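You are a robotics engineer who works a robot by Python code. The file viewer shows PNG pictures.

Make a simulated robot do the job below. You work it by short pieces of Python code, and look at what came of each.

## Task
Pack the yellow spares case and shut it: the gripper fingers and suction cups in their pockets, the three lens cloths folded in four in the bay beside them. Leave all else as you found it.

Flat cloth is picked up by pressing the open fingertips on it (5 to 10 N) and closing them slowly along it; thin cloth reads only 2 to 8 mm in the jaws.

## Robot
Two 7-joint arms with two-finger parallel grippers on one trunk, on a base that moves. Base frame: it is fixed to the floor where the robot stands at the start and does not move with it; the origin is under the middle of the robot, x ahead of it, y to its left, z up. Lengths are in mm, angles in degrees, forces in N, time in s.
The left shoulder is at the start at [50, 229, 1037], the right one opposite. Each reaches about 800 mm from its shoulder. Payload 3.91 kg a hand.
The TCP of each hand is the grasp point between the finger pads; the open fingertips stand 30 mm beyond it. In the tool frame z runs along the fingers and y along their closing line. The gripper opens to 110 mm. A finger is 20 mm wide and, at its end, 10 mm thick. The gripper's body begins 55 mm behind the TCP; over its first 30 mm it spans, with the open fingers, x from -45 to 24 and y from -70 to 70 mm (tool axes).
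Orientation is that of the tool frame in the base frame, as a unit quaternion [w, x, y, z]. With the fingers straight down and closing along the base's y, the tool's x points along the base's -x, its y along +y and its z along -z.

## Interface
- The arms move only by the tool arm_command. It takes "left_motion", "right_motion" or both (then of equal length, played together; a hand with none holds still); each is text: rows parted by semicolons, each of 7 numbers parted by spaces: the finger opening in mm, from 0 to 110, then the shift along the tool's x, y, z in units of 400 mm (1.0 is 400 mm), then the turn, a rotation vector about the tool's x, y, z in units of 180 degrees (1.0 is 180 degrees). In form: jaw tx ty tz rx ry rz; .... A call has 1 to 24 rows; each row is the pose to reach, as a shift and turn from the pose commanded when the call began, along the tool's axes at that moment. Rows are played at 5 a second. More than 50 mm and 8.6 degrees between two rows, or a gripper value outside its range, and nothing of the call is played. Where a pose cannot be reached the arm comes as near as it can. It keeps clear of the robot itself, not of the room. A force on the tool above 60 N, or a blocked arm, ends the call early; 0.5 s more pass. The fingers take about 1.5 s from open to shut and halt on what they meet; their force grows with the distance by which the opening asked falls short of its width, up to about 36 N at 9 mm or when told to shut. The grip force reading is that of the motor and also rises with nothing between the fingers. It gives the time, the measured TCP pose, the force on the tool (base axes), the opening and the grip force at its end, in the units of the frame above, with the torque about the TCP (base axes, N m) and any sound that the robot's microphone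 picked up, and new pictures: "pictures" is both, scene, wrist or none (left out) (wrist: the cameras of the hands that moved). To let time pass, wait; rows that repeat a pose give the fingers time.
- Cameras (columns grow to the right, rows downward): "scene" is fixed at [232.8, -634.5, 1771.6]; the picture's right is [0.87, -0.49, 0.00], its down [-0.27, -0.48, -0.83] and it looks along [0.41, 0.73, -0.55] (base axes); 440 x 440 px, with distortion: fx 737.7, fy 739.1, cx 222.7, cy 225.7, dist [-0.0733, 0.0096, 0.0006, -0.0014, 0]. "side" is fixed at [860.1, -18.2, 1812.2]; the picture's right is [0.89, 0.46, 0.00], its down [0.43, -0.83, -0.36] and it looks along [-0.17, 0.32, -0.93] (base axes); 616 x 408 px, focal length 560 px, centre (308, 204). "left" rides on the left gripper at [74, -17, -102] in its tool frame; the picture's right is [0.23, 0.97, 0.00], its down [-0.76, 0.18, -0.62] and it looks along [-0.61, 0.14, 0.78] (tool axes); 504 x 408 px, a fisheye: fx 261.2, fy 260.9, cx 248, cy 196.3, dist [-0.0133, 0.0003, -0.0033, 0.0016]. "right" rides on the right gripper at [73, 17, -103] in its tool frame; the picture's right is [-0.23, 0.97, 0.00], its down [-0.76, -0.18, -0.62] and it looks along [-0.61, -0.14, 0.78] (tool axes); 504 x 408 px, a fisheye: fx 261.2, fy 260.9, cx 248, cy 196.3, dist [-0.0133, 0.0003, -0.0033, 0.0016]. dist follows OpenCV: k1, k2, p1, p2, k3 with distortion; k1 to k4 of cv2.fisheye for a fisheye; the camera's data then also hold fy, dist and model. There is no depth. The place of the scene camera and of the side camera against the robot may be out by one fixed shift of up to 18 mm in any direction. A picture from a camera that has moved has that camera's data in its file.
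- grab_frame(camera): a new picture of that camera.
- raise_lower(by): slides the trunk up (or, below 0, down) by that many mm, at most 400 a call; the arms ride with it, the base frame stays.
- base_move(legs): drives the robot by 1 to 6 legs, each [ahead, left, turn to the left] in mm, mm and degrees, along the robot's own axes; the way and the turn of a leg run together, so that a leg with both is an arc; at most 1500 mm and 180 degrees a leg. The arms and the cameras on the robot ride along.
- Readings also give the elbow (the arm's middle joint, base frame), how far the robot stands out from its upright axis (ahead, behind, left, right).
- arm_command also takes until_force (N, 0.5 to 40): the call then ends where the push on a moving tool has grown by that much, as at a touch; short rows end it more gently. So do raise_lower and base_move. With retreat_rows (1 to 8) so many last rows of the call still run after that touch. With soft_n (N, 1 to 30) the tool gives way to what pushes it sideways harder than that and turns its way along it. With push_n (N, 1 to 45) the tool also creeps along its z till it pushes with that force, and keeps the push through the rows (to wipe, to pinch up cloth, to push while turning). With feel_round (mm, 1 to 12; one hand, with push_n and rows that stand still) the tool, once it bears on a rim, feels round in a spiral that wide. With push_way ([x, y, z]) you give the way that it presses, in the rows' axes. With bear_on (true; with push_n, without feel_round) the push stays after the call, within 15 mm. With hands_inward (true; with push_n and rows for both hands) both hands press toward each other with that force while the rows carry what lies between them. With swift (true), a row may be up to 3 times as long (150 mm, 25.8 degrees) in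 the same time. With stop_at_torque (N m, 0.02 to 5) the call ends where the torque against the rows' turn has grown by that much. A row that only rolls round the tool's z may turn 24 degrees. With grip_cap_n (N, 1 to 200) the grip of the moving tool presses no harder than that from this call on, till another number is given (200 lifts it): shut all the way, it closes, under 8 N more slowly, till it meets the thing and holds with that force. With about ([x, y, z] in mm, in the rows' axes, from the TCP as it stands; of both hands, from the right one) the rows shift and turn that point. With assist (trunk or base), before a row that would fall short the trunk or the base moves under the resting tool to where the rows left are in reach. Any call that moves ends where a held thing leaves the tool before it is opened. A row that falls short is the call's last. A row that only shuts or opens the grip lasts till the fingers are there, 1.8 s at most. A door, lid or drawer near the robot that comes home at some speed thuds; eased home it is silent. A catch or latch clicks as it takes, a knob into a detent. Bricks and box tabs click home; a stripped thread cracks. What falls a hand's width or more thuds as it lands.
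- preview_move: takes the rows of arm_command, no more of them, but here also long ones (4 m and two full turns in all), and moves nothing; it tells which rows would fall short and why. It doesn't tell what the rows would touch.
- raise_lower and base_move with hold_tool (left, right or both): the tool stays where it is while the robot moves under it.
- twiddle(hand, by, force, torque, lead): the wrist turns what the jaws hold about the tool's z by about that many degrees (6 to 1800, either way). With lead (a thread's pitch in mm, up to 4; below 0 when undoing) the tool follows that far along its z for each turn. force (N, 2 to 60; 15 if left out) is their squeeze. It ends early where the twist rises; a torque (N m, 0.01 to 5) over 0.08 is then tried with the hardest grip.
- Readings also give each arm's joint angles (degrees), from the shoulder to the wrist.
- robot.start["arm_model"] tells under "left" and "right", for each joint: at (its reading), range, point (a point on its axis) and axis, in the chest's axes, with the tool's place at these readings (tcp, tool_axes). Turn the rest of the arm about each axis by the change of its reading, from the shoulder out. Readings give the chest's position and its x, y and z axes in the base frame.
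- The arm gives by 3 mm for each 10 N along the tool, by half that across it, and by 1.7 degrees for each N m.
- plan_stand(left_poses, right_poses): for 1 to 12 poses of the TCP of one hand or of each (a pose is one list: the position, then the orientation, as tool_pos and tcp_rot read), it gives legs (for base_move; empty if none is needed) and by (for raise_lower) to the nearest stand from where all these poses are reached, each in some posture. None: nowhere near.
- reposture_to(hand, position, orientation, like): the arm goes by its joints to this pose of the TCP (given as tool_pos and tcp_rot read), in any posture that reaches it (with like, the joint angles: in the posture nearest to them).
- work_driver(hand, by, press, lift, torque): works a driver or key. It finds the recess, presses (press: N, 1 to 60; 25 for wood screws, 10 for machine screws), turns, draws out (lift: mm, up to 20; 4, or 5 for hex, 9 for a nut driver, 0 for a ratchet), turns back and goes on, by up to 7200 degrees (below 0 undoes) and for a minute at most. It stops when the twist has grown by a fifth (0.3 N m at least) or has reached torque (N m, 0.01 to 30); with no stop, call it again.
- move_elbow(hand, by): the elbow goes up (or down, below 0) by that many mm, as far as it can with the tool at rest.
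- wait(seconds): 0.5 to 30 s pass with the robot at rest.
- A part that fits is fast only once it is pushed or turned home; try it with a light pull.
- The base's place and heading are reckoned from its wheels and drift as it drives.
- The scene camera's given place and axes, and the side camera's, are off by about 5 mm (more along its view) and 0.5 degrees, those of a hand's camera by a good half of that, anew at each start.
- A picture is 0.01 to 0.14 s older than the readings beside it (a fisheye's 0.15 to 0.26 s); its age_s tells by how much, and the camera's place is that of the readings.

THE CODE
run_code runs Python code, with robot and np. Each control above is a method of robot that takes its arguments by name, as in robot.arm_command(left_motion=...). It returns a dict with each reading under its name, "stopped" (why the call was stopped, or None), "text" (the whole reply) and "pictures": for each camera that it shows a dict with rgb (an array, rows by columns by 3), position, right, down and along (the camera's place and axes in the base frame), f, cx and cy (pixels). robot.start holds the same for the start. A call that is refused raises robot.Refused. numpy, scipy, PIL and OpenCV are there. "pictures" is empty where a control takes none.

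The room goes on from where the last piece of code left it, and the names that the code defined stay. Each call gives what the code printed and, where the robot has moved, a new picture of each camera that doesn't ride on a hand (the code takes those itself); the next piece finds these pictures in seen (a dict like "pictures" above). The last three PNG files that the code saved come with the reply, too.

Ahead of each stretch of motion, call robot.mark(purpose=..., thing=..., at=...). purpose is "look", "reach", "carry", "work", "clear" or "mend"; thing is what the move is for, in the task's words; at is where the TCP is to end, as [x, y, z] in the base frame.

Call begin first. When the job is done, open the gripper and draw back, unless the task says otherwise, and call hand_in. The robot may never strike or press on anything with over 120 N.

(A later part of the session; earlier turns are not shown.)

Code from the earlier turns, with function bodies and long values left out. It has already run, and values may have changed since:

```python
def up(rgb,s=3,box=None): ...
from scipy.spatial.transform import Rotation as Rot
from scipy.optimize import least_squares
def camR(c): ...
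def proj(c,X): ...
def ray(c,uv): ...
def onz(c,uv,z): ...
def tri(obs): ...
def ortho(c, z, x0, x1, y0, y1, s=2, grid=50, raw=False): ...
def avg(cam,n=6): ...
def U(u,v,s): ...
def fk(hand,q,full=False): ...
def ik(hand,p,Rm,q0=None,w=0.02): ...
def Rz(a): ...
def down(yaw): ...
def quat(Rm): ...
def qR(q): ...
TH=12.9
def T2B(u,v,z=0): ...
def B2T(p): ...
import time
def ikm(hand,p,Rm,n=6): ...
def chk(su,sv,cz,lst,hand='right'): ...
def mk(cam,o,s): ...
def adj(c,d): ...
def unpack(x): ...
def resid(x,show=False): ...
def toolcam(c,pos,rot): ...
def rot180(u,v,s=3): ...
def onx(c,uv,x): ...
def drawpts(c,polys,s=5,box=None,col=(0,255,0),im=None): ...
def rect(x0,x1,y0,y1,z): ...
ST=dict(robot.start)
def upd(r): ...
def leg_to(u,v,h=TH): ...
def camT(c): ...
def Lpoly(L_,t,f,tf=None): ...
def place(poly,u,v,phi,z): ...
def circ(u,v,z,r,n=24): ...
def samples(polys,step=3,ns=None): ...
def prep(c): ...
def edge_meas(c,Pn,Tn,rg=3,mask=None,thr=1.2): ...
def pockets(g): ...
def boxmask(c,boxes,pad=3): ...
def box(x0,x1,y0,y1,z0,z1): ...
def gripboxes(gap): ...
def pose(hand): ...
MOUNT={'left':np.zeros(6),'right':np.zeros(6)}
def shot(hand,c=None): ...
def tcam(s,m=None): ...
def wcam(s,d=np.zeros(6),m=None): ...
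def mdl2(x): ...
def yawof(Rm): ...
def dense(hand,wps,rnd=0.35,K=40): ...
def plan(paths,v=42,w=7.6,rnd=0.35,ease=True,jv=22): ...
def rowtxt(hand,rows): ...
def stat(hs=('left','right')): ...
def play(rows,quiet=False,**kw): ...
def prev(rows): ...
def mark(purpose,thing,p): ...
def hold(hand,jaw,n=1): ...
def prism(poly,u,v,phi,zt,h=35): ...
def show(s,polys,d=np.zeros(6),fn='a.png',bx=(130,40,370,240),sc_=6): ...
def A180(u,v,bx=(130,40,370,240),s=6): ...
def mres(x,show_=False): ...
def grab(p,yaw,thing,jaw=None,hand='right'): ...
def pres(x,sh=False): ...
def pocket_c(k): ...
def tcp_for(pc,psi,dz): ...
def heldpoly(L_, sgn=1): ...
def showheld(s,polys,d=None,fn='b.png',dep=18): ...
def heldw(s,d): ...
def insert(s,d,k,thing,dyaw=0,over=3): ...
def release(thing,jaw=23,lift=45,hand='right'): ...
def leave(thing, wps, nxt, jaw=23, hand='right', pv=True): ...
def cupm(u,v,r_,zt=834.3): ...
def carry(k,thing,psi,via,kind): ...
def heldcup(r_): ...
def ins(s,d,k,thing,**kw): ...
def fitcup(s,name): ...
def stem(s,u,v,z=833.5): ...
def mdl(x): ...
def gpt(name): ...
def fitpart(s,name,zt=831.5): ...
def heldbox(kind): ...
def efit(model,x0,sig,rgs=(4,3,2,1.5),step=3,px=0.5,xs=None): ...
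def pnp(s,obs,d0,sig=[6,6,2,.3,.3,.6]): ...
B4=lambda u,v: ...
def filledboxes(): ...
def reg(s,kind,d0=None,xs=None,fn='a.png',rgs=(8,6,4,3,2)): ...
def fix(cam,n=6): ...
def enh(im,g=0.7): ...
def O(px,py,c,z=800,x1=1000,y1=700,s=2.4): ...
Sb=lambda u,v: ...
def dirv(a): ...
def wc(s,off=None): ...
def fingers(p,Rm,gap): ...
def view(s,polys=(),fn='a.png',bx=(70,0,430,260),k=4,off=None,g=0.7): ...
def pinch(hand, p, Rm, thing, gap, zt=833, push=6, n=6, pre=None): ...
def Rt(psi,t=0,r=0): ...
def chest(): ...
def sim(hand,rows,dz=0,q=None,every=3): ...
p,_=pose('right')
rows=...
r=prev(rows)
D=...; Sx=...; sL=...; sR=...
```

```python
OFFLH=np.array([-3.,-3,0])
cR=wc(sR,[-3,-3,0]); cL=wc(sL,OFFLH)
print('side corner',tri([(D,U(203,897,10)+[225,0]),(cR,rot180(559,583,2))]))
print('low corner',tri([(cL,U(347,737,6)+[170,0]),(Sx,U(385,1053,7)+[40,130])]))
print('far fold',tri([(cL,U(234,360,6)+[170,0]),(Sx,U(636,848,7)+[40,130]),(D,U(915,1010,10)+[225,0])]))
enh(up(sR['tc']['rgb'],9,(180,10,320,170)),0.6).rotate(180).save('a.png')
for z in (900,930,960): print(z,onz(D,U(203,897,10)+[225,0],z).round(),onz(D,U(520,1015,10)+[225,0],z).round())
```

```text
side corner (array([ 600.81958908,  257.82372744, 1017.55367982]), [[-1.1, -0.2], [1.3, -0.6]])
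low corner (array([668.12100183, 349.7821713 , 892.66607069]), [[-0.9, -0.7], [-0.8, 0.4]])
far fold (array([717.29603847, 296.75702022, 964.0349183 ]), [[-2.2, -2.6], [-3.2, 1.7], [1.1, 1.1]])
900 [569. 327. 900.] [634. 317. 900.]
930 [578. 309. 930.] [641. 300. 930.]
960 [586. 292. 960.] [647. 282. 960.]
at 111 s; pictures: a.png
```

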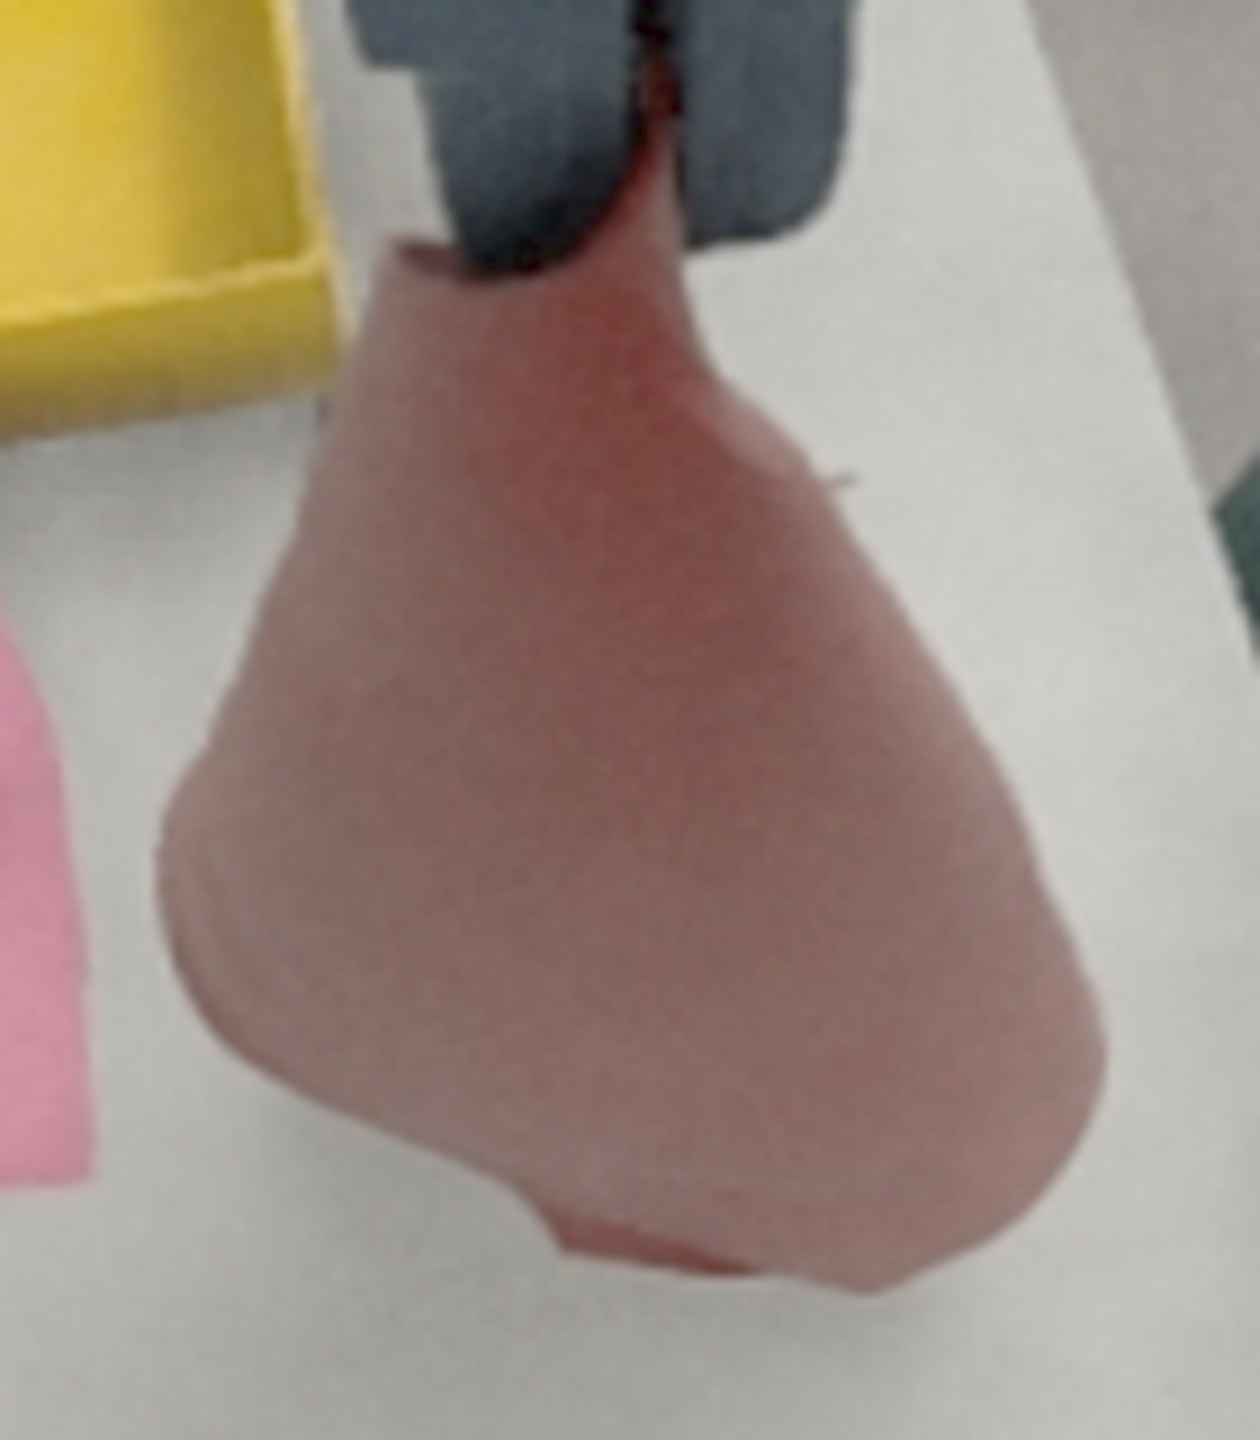

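```python
rows=plan({'right':[([720,270,1235],-180)],'left':[([655,450,1015],Rt(100,82),40)]},v=25,w=6)
r=prev(rows)
def look(hands=('left','right'),wait=1.2):
    global D,Sx,sL,sR
    time.sleep(wait); D=fix('side'); Sx=fix('scene')
    if 'left' in hands: sL=shot('left')
    if 'right' in hands: sR=shot('right')
if 'every row' in r['text']:
    mark('reach','red lens cloth',[655,450,1015]); play(rows); look()
    enh(up(sL['tc']['rgb'],4,(100,0,420,260)),0.6).save('a.png'); enh(up(sR['tc']['rgb'],7,(170,0,340,170)),0.6).rotate(180).save('b.png'); enh(up(D['rgb'],8,(240,0,400,140)),0.6).save('c.png')
```

```text
preview 16 rows: every row is in reach
  >> ["left joints allow a turn about the tool's z of: [60.0, -300.0]", "right joints allow a turn about the tool's z of: [130.0, -240.0]"]
right [ 720.3  269.1 1235.2] yaw 179.8 tilt 0.3 F [-0.  -0.1 -0.1] gap 1.9 grip 36.1 q [134, 15, -104, 78, -48, 98, 61] elb [ 563.   19. 1368.]
left [ 654.2  448.9 1014.7] yaw 96.6 tilt 81.7 F [-0.9  1.2  1.5] gap 41.8 grip 0.0 q [98, 76, -123, 124, 7, 32, -119] elb [ 431.  833. 1159.]
at 118 s; pictures: scene, side, a.png, b.png, c.png
```

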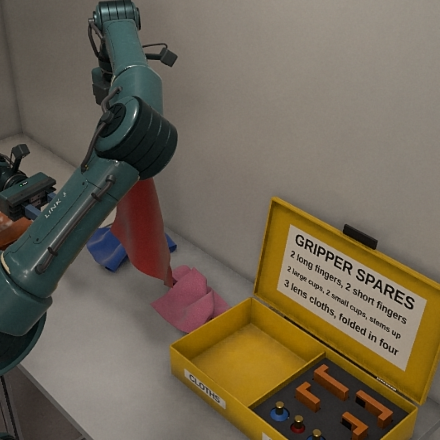

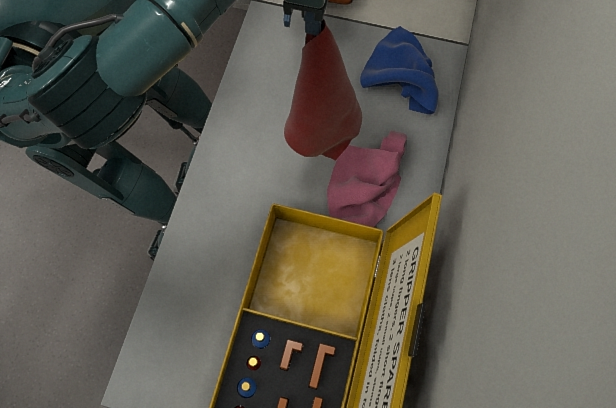

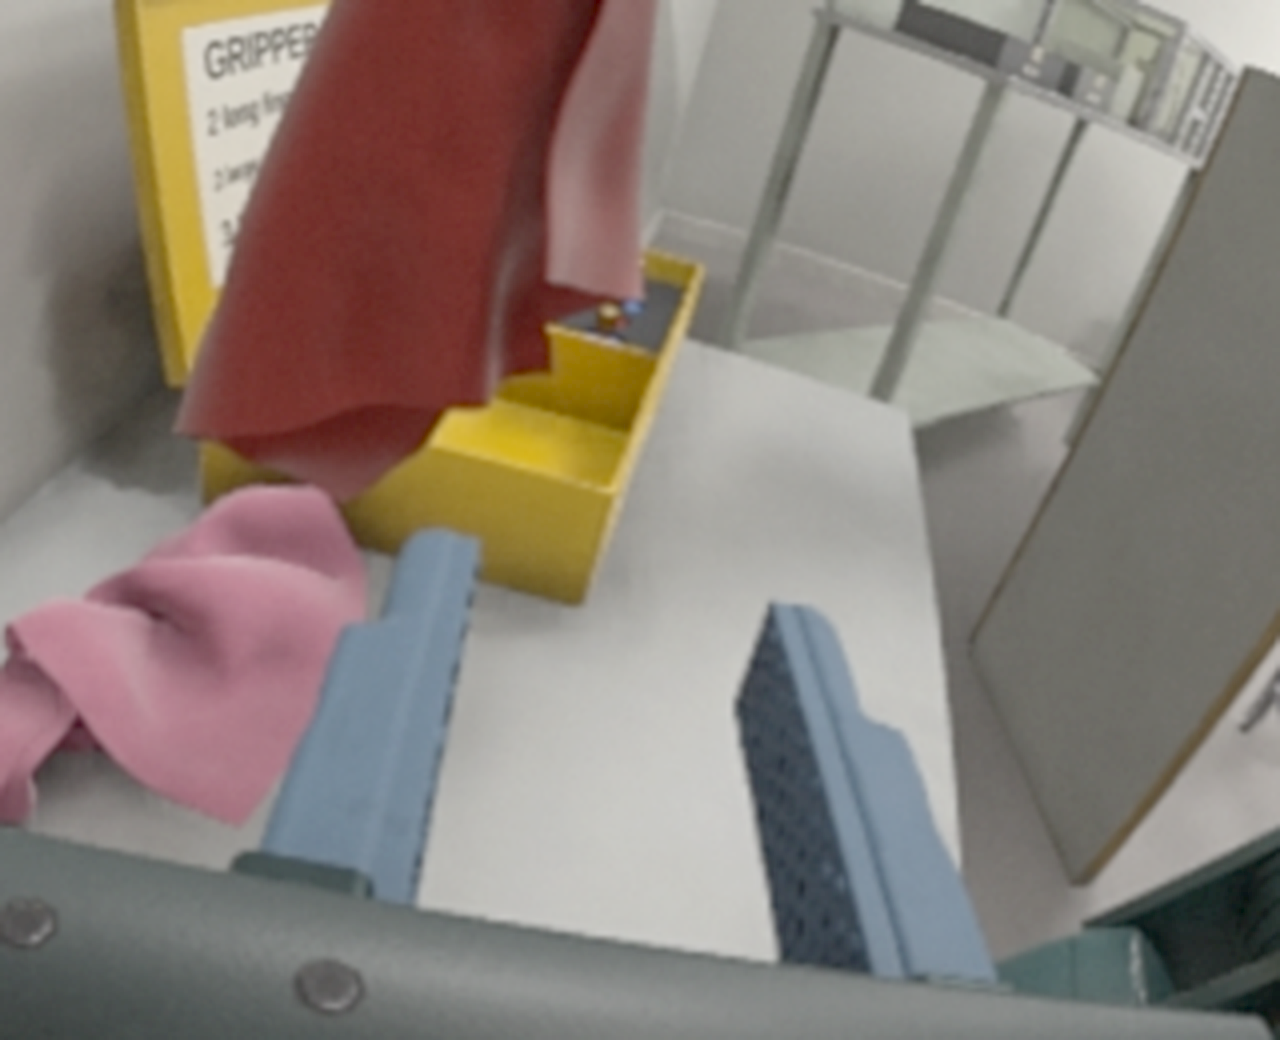

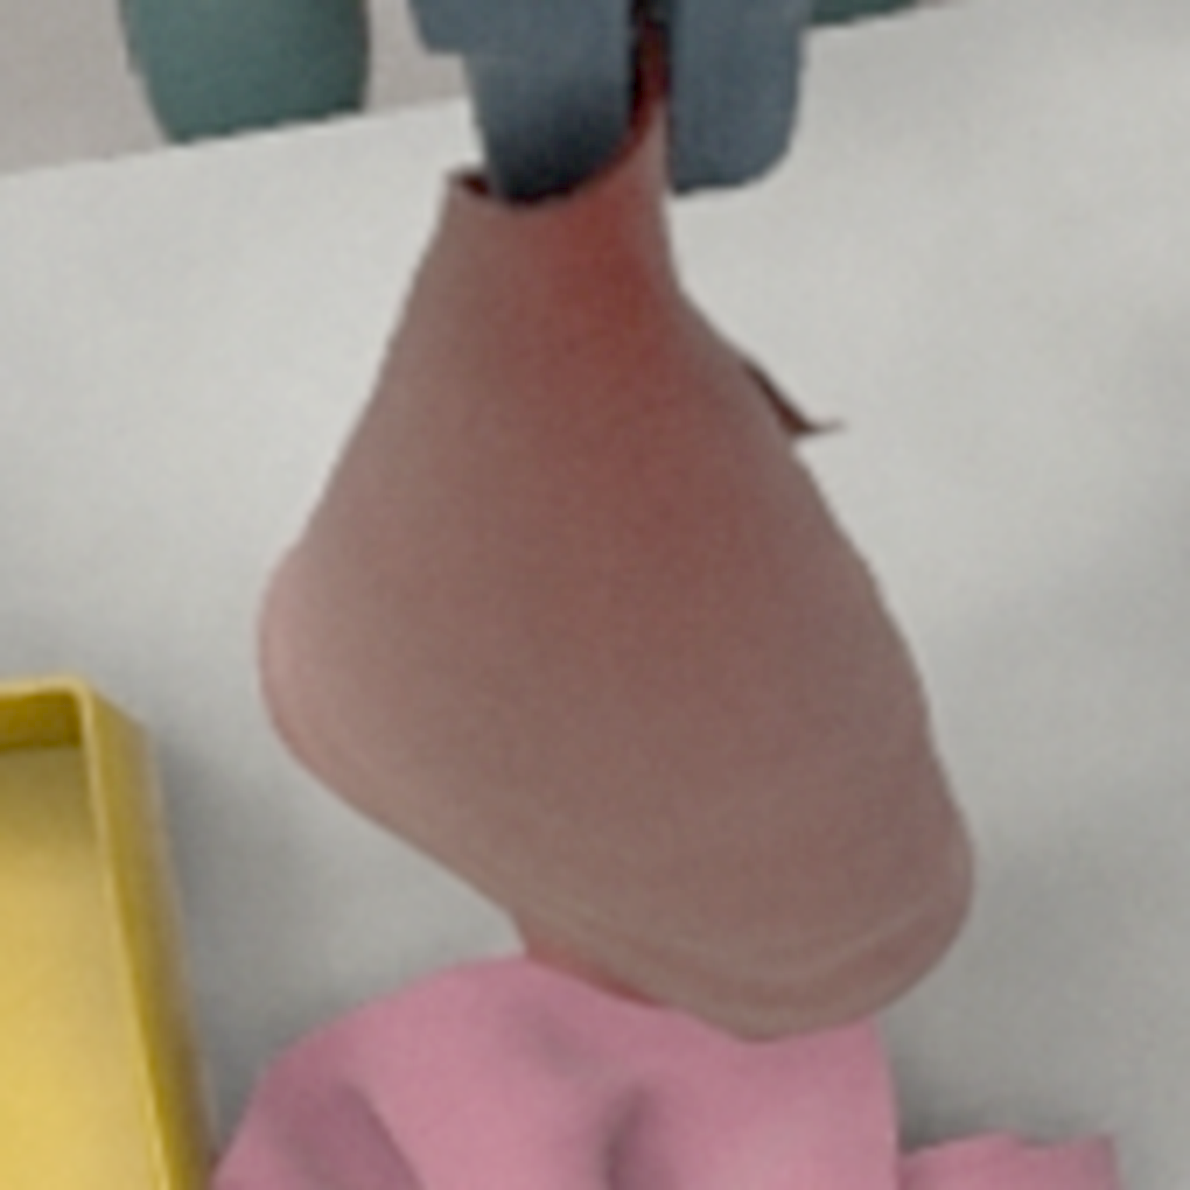

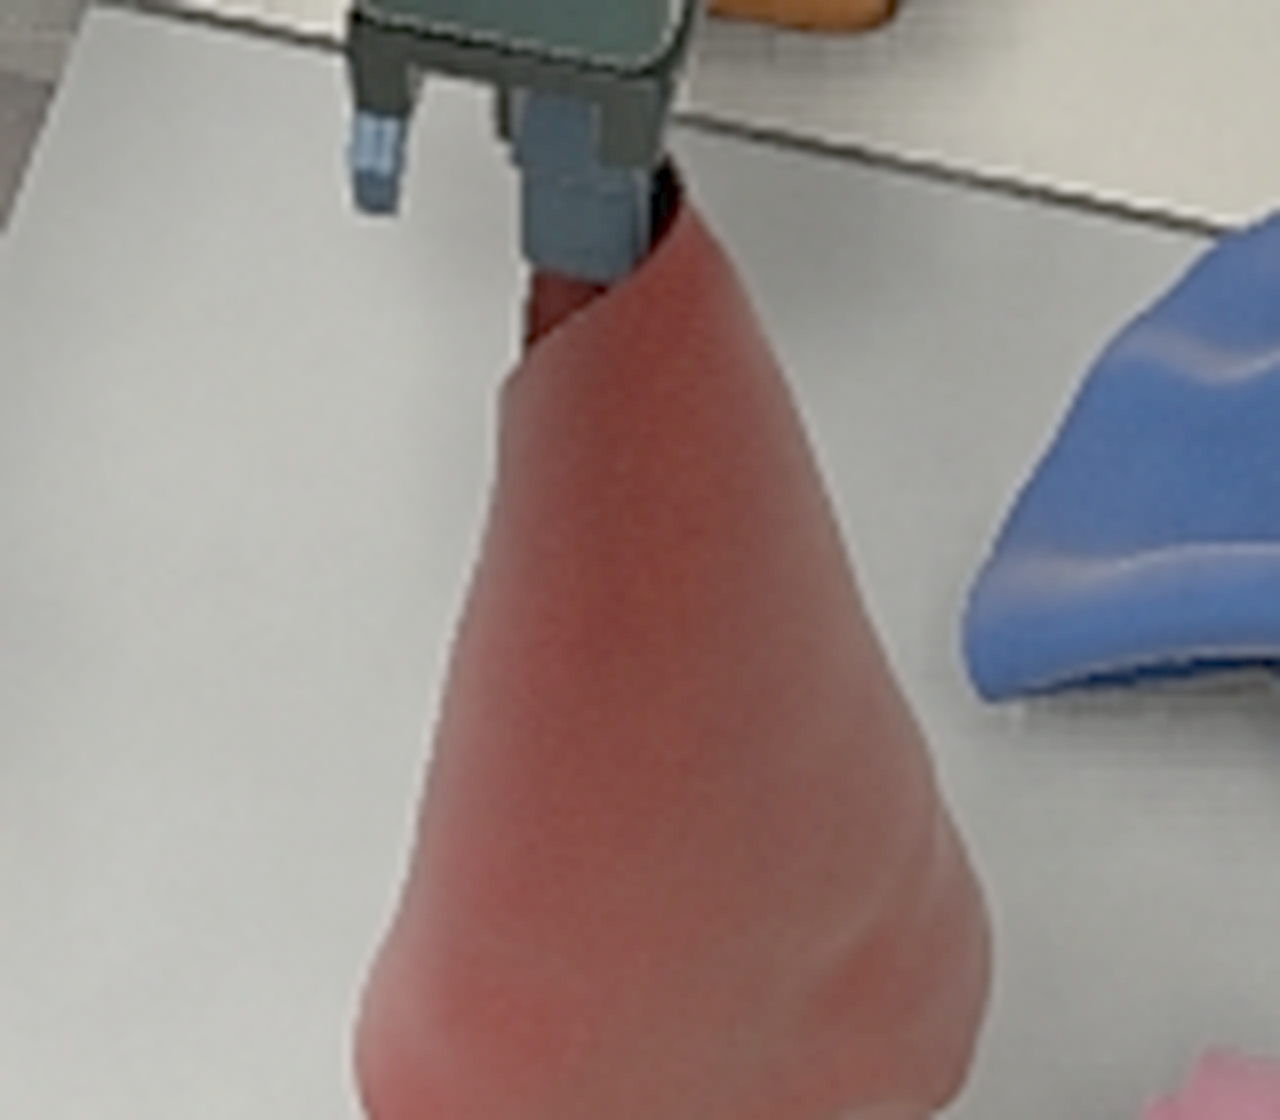

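```python
La4=lambda u,v:U(u,v,4)+[100,0]
def mresL(x,sh=False):
    m=x[:6]; hx=9.3; c=adj(sL['tc'],m); h=20.9
    o=[((hx,-h,30),La4(480,540)),((hx,h,30),La4(772,604)),((-hx,h,30),La4(737,706)),
       ((hx,55,30),rot180(486,735)),((-hx,55,30),rot180(517,665)),((hx,-55,30),rot180(1030,845)),((-hx,-55,30),rot180(1032,765)),
       ((24,51.7,-55),rot180(275,462)),((24,-51.7,-55),rot180(1245,608))]
    e=np.array([proj(c,np.array(p,float))-uv for p,uv in o])
    if sh: print(e.round(1).tolist())
    return np.r_[(e*np.array([1]*7+[.4]*2)[:,None]).ravel()/0.6,m[:3]/2.5,m[3:]/0.3]
o=least_squares(mresL,np.zeros(6)); print(o.x.round(2)); mresL(o.x,True); MOUNT['left']=o.x
cR=wc(sR,[-3,-3,0]); cL=wc(sL,OFFLH)
Rb=lambda u,v:A180(u,v,(170,0,340,170),7)
for a in [(548,283),(642,298)]:
    for b in [(845,425),(795,435)]: print(a,b,tri([(cL,La4(*a)),(cR,Rb(*b))]))
# check the left camera against the case
drawpts(cL,[rect(678.5,882,-265.5,127.5,866),[[679,127,797.6]],[[770.7,312.9,799]]],4,(100,0,420,260),im=enh(up(sL['tc']['rgb'],4,(100,0,420,260)),0.6)).save('a.png')
enh(up(sL['tc']['rgb'],12,(200,0,290,110)),0.6).save('b.png')
```

```text
[-0.38 -0.69  0.68  0.12 -0.02  0.42]
[[-0.0, 0.3], [-1.3, -0.7], [-1.9, -0.3], [1.4, 0.3], [0.3, 0.5], [0.7, -0.8], [-0.2, 0.5], [2.4, 1.6], [2.9, -0.2]]
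(548, 283) (845, 425) (array([ 691.54526616,  312.5914102 , 1021.7516623 ]), [[1.7, -0.1], [-0.6, -1.0]])
(548, 283) (795, 435) (array([ 691.70789856,  304.10035066, 1019.18836303]), [[3.1, -0.2], [-1.1, -2.0]])
(642, 298) (845, 425) (array([ 680.3484476 ,  311.52168722, 1020.31660037]), [[-9.9, 0.3], [2.7, 6.3]])
(642, 298) (795, 435) (array([ 680.08626325,  302.76986696, 1017.54662182]), [[-8.5, 0.3], [2.4, 5.6]])
at 118 s; pictures: a.png, b.png
```

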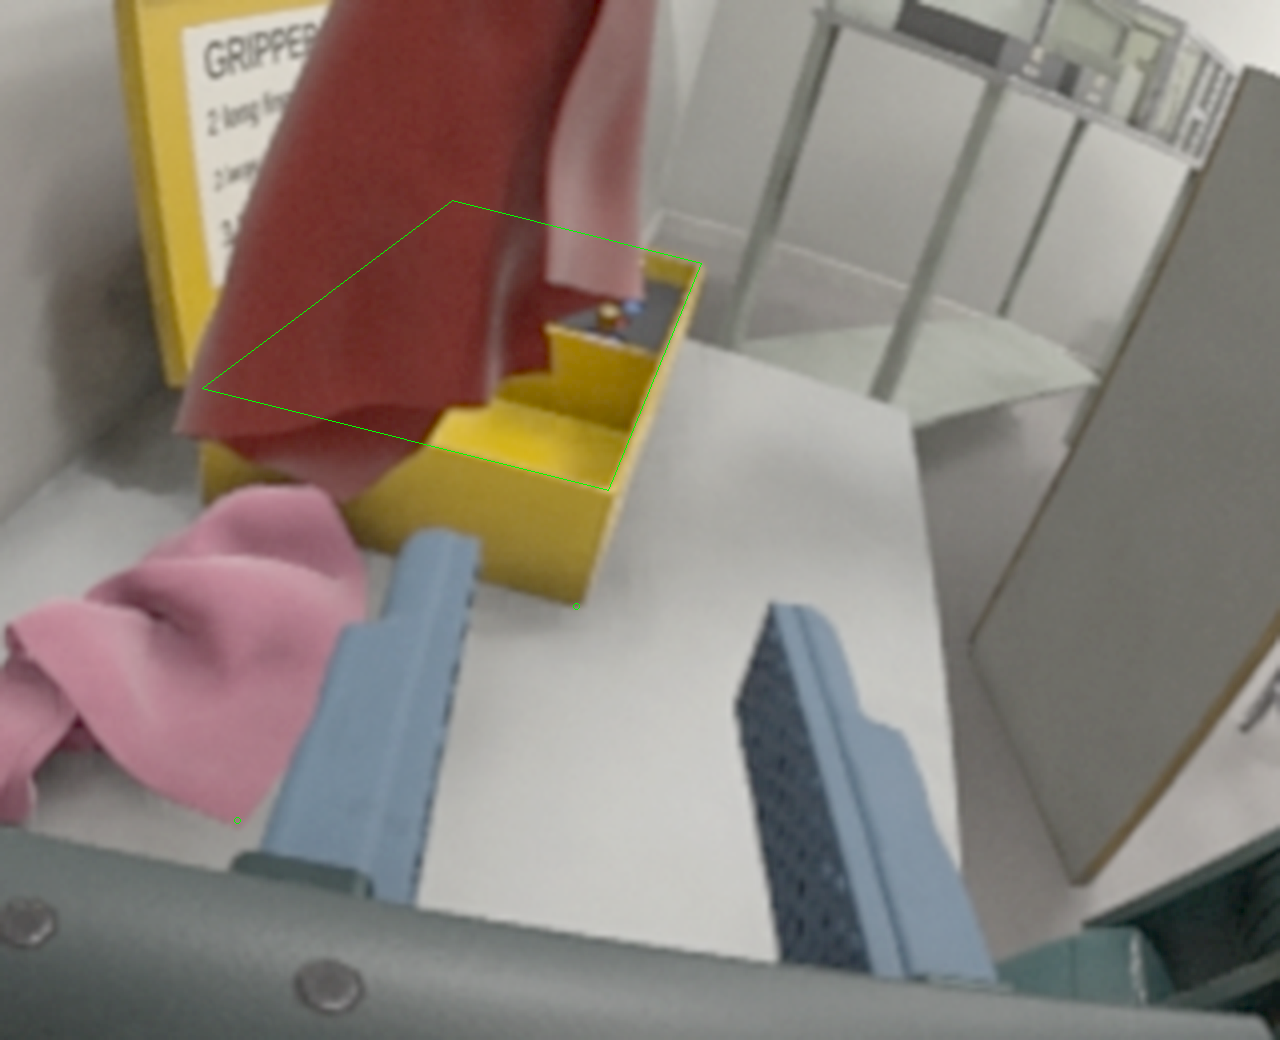

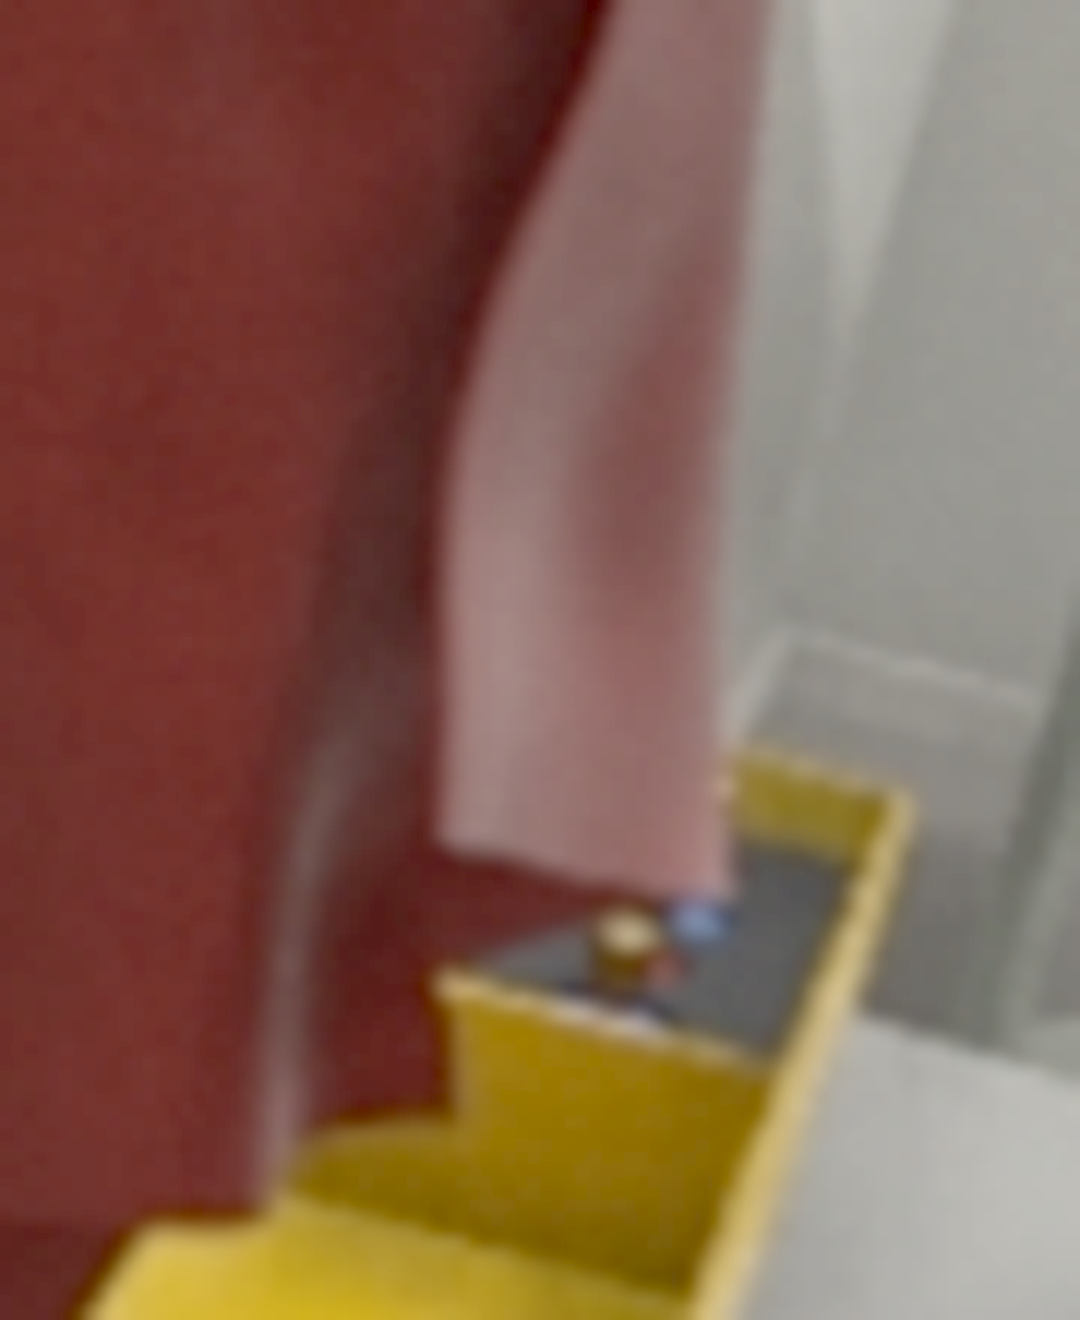

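```python
RG=Rt(92,80); tip=np.array([688,294,1029.])-OFFLH
tg=tip-30*RG[:,2]; h=tg-42*RG[:,2]
mark('reach','red lens cloth',tg); play(plan({'left':[(h,RG,22)]},v=25)); look(wait=.5)
cL=wc(sL,OFFLH); cR=wc(sR,[-3,-3,0])
im=enh(up(sL['tc']['rgb'],6,(150,0,350,200)),0.6); drawpts(cL,fingers(tg+OFFLH,RG,22)+[[[691.5,312.6,1021.7]]],6,(150,0,350,200),im=im).save('a.png')
im=enh(up(sR['tc']['rgb'],7,(140,0,310,170)),0.6); drawpts(cR,fingers(tg+OFFLH,RG,22)+fingers(sL['p']+OFFLH,sL['R'],22),7,(140,0,310,170),im=im).rotate(180).save('b.png')
```

```text
>> ["left joints allow a turn about the tool's z of: [120.0, -310.0]"]
left [ 688.9  367.9 1041.4] yaw 92.7 tilt 80.2 F [-1.   1.3  1.8] gap 23.8 grip 0.0 q [98, 58, -116, 117, 10, 29, -112] elb [ 521.  789. 1175.]
at 120 s; pictures: scene, side, a.png, b.png
```

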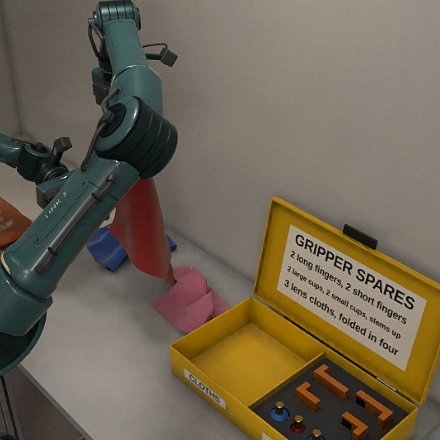

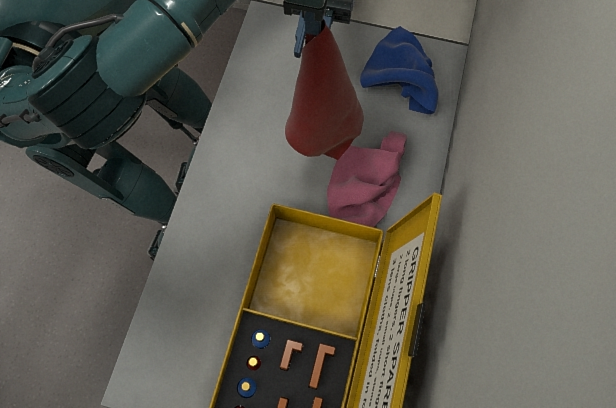

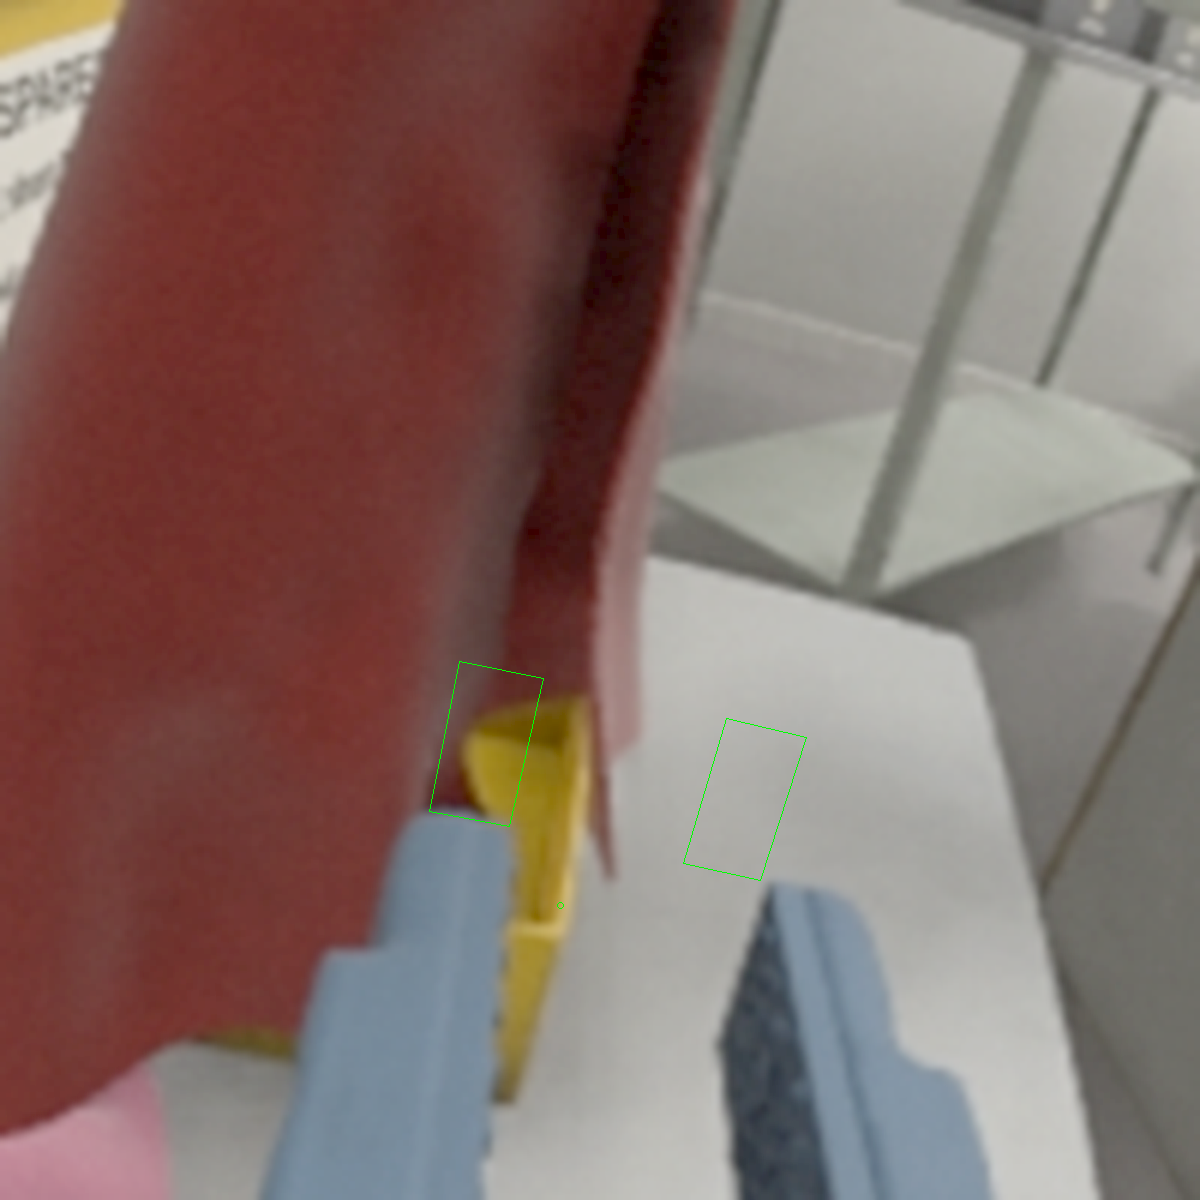

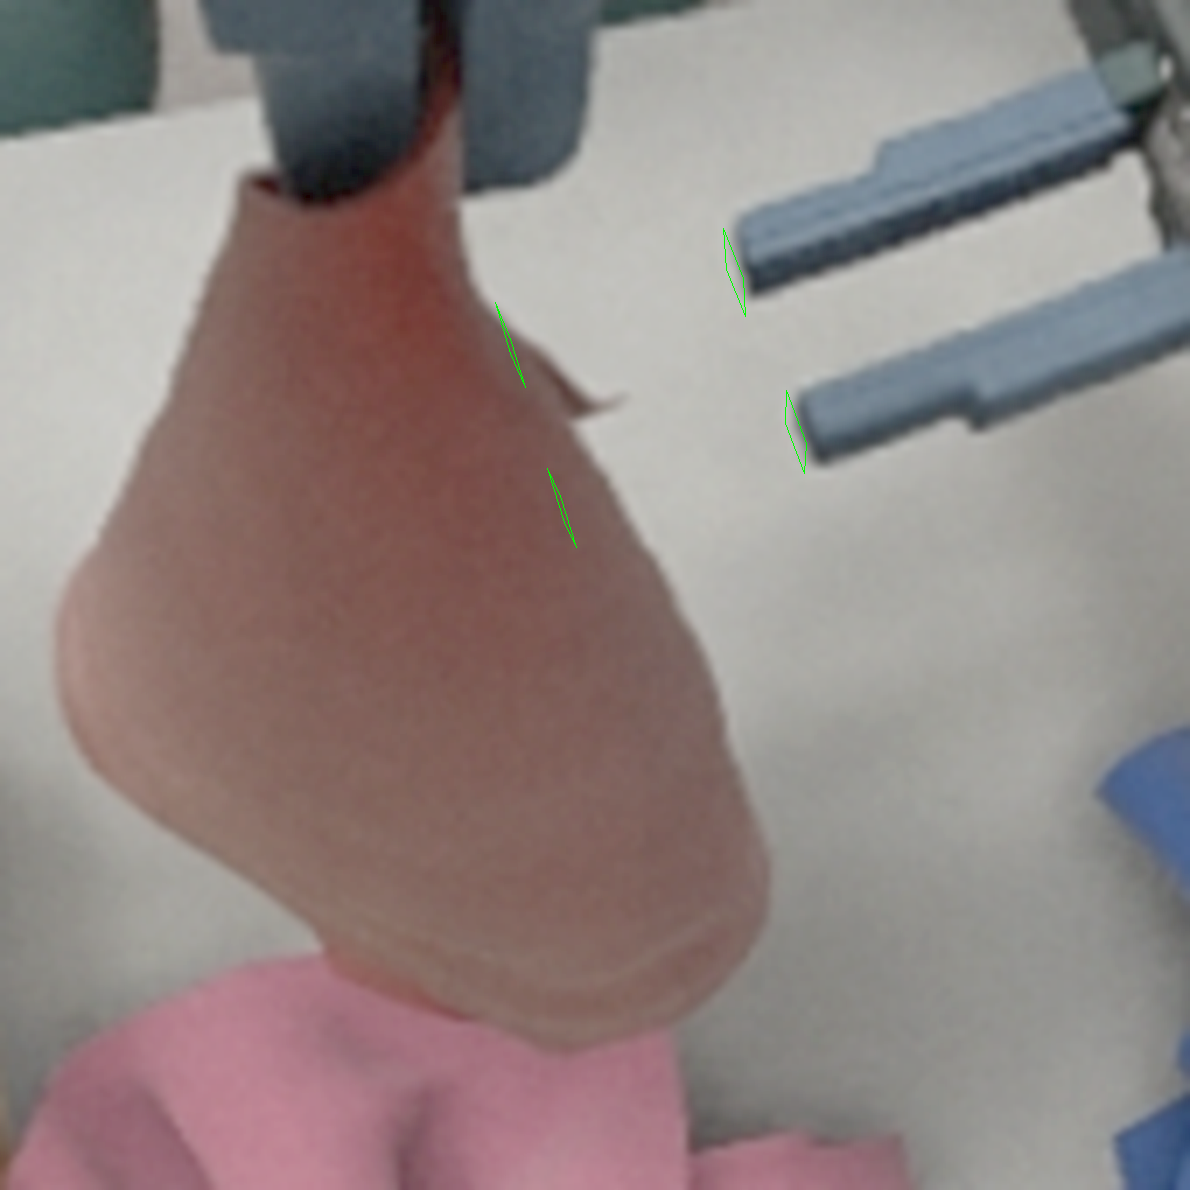

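```python
X,e=tri([(cL,U(612,880,6)+[150,0]),(cR,A180(626,398,(140,0,310,170),7))]); print(X,e)
tip=X+[-3,-21,8]-OFFLH; tg=tip-30*RG[:,2]
mark('reach','red lens cloth',tg); rows=plan({'left':[(tg,RG,22)]},v=16); rows['left']+=[(tg,RG,11),(tg,RG,0)]; play(rows); look(wait=.4)
enh(up(sL['tc']['rgb'],6,(150,0,350,200)),0.6).save('a.png'); enh(up(sR['tc']['rgb'],7,(140,0,310,170)),0.6).rotate(180).save('b.png')
```

```text
[ 686.22478216  311.39308833 1026.09996363] [[0.5, -0.0], [-0.1, -0.2]]
  >> ["left joints allow a turn about the tool's z of: [120.0, -320.0]"]
left [ 684.9  323.1 1039.3] yaw 92.5 tilt 80.2 F [-1.2  1.2  1.8] gap 1.7 grip 36.0 q [94, 51, -112, 118, 11, 22, -113] elb [ 550.  765. 1165.]
at 123 s; pictures: scene, side, a.png, b.png
```

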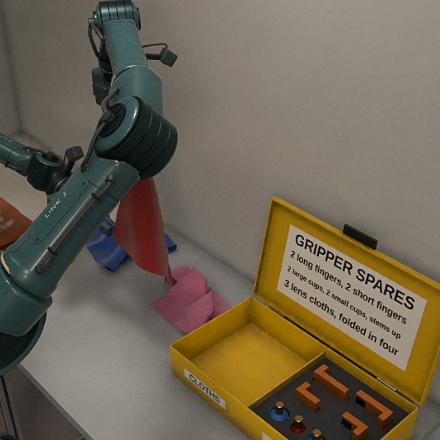

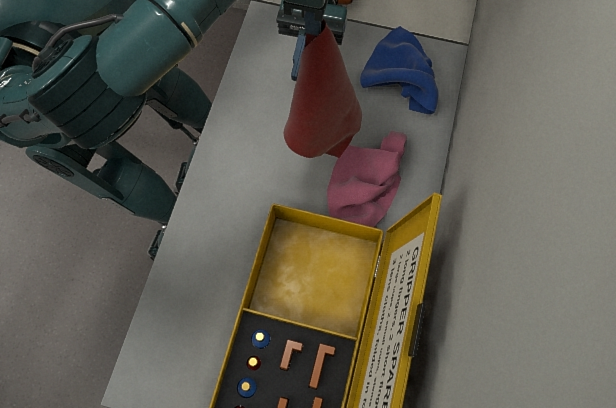

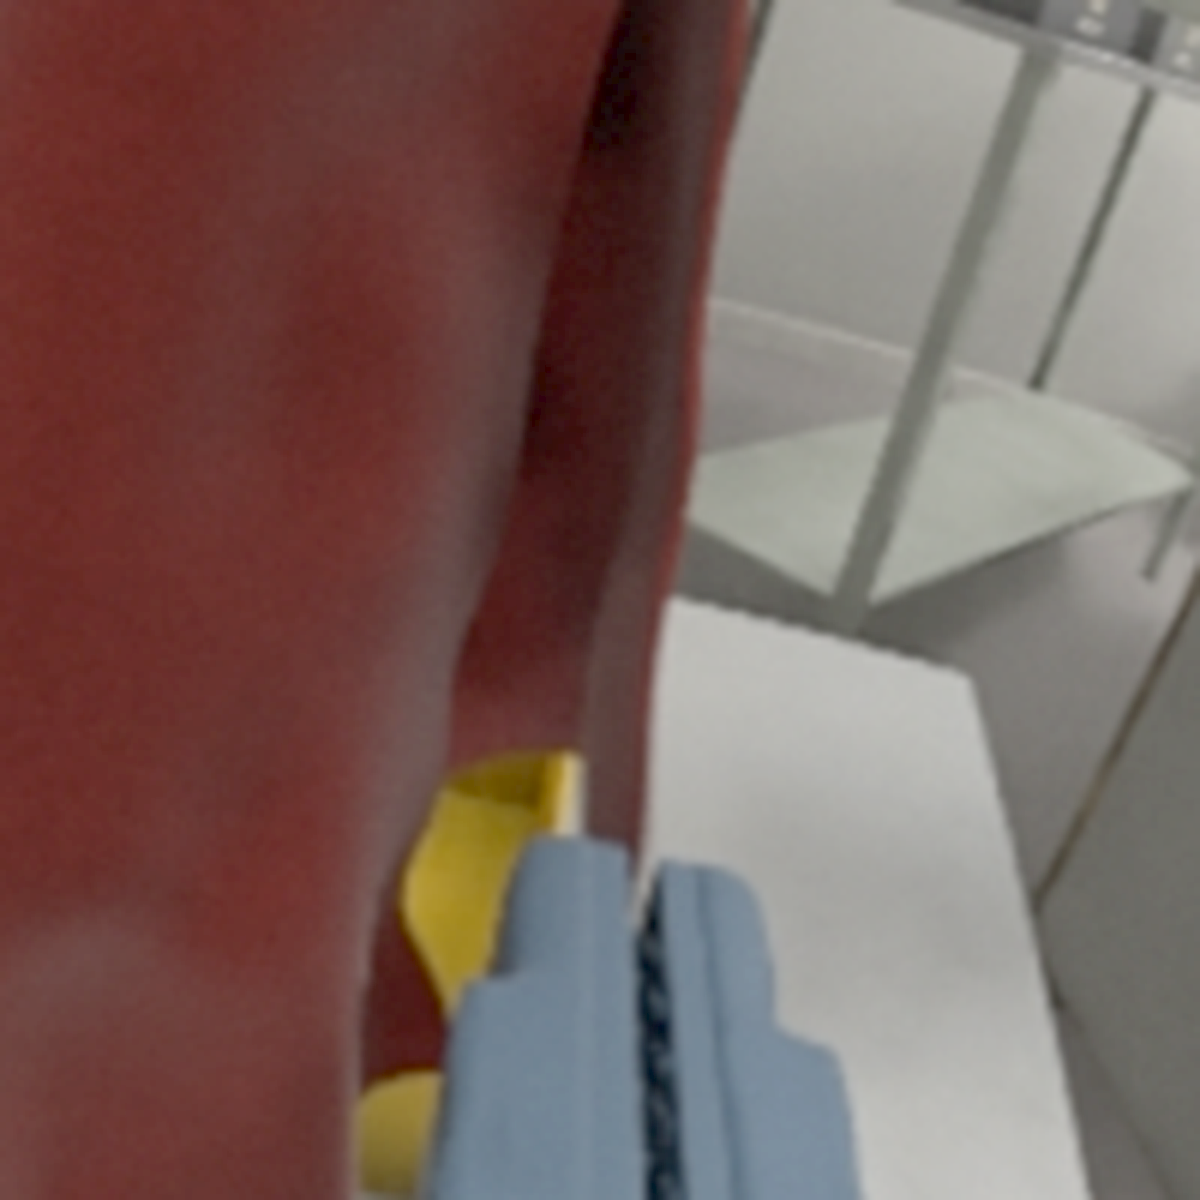

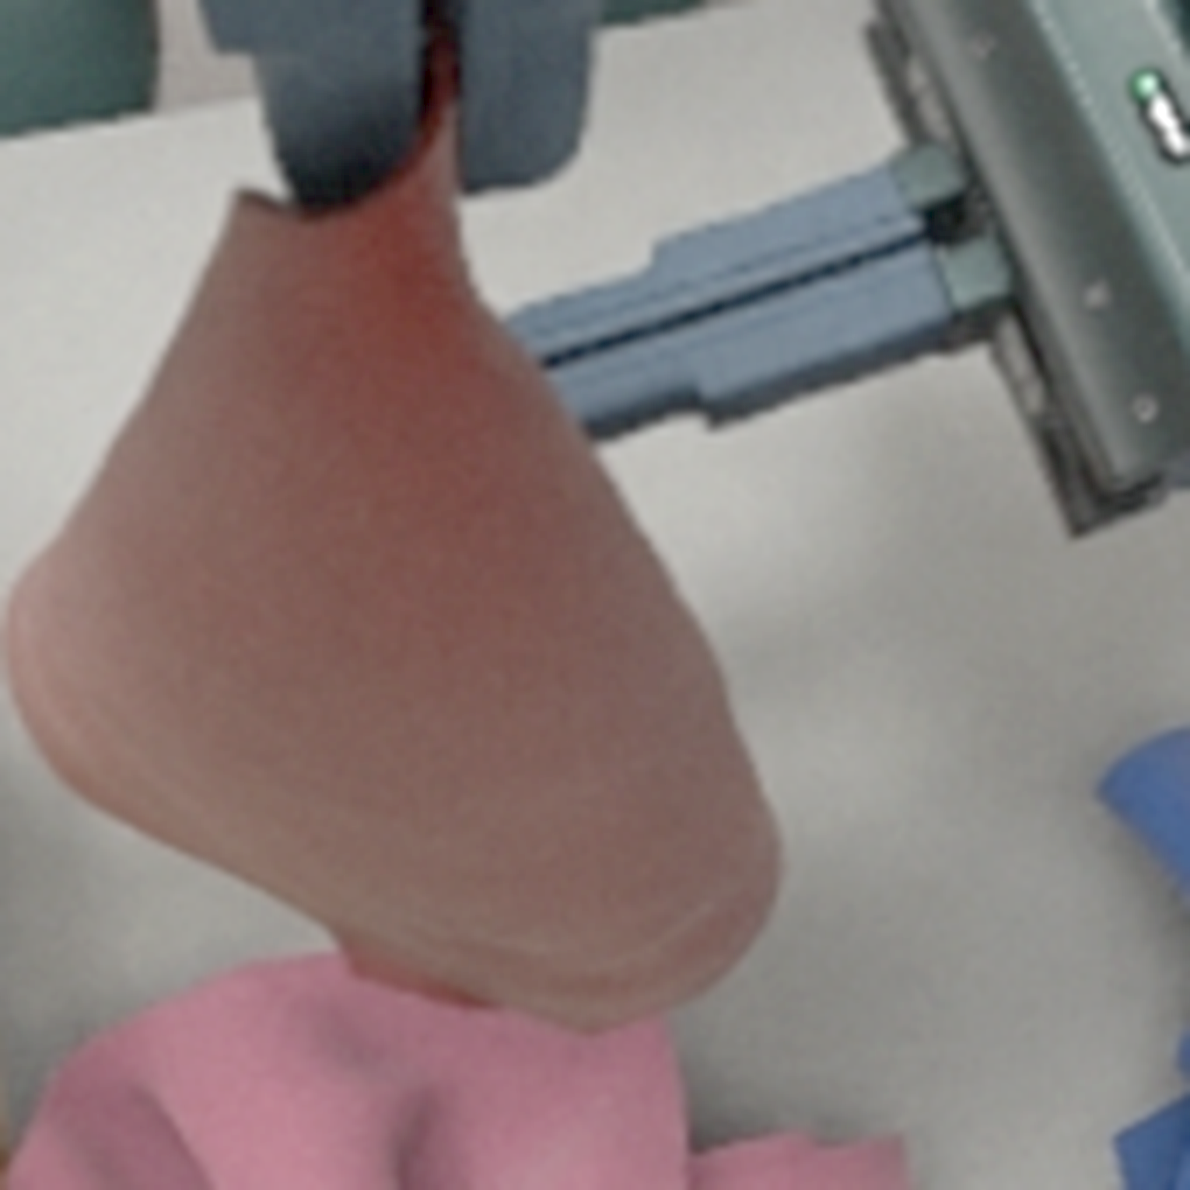

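```python
def tipof(h): p,Rm=pose(h); return p+30*Rm[:,2]
def W(tip,Rm,j=None): Rm=down(Rm) if np.isscalar(Rm) else Rm; return (np.array(tip,float)-30*Rm[:,2],Rm,j)
tR0,tL0=tipof('right'),tipof('left'); print(tR0,tL0,np.linalg.norm(tR0-tL0))
tR1=np.array([650,290,1095.]); wr=[];wl=[]
for f in (1/3,2/3,1):
    a=np.radians(12+78*f); tr=tR0+(tR1-tR0)*f
    dv=np.array([-30*(1-f),165*np.sin(a),-165*np.cos(a)])
    wr.append(W(tr,Rt(-180-94*f,0))); wl.append(W(tr+dv,Rt(92-2*f,80-65*f)))
rows=plan({'right':wr,'left':wl},v=22,w=6,rnd=.5); r=prev(rows)
if 'every row' in r['text']:
    mark('work','red lens cloth',wl[-1][0]); play(rows); look()
    enh(up(sL['tc']['rgb'][::-1,::-1],2.2)).save('a.png'); enh(up(sR['tc']['rgb'][::-1,::-1],2.2)).save('b.png'); enh(up(D['rgb'],6,(190,0,400,170)),0.6).save('c.png')
```

```text
[ 720.13200596  269.5539904  1205.00053956] [ 685.82595549  293.60116037 1034.16792272] 175.89472550341242
preview 17 rows: every row is in reach
  >> ["left joints allow a turn about the tool's z of: [150.0, -220.0]", "right joints allow a turn about the tool's z of: [40.0, -360.0]"]
right [ 650.1  290.4 1125.8] yaw 85.7 tilt 0.3 F [0.2 0.1 0. ] gap 1.9 grip 35.6 q [149, 10, -125, 104, -33, 68, 157] elb [ 512.   43. 1415.]
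left [ 650.1  462.8 1124.6] yaw 90.1 tilt 14.9 F [-0.3  0.2  0.3] gap 1.7 grip 36.0 q [143, 49, -122, 119, -48, 72, -33] elb [ 480.  759. 1324.]
at 130 s; pictures: scene, side, a.png, b.png, c.png
```

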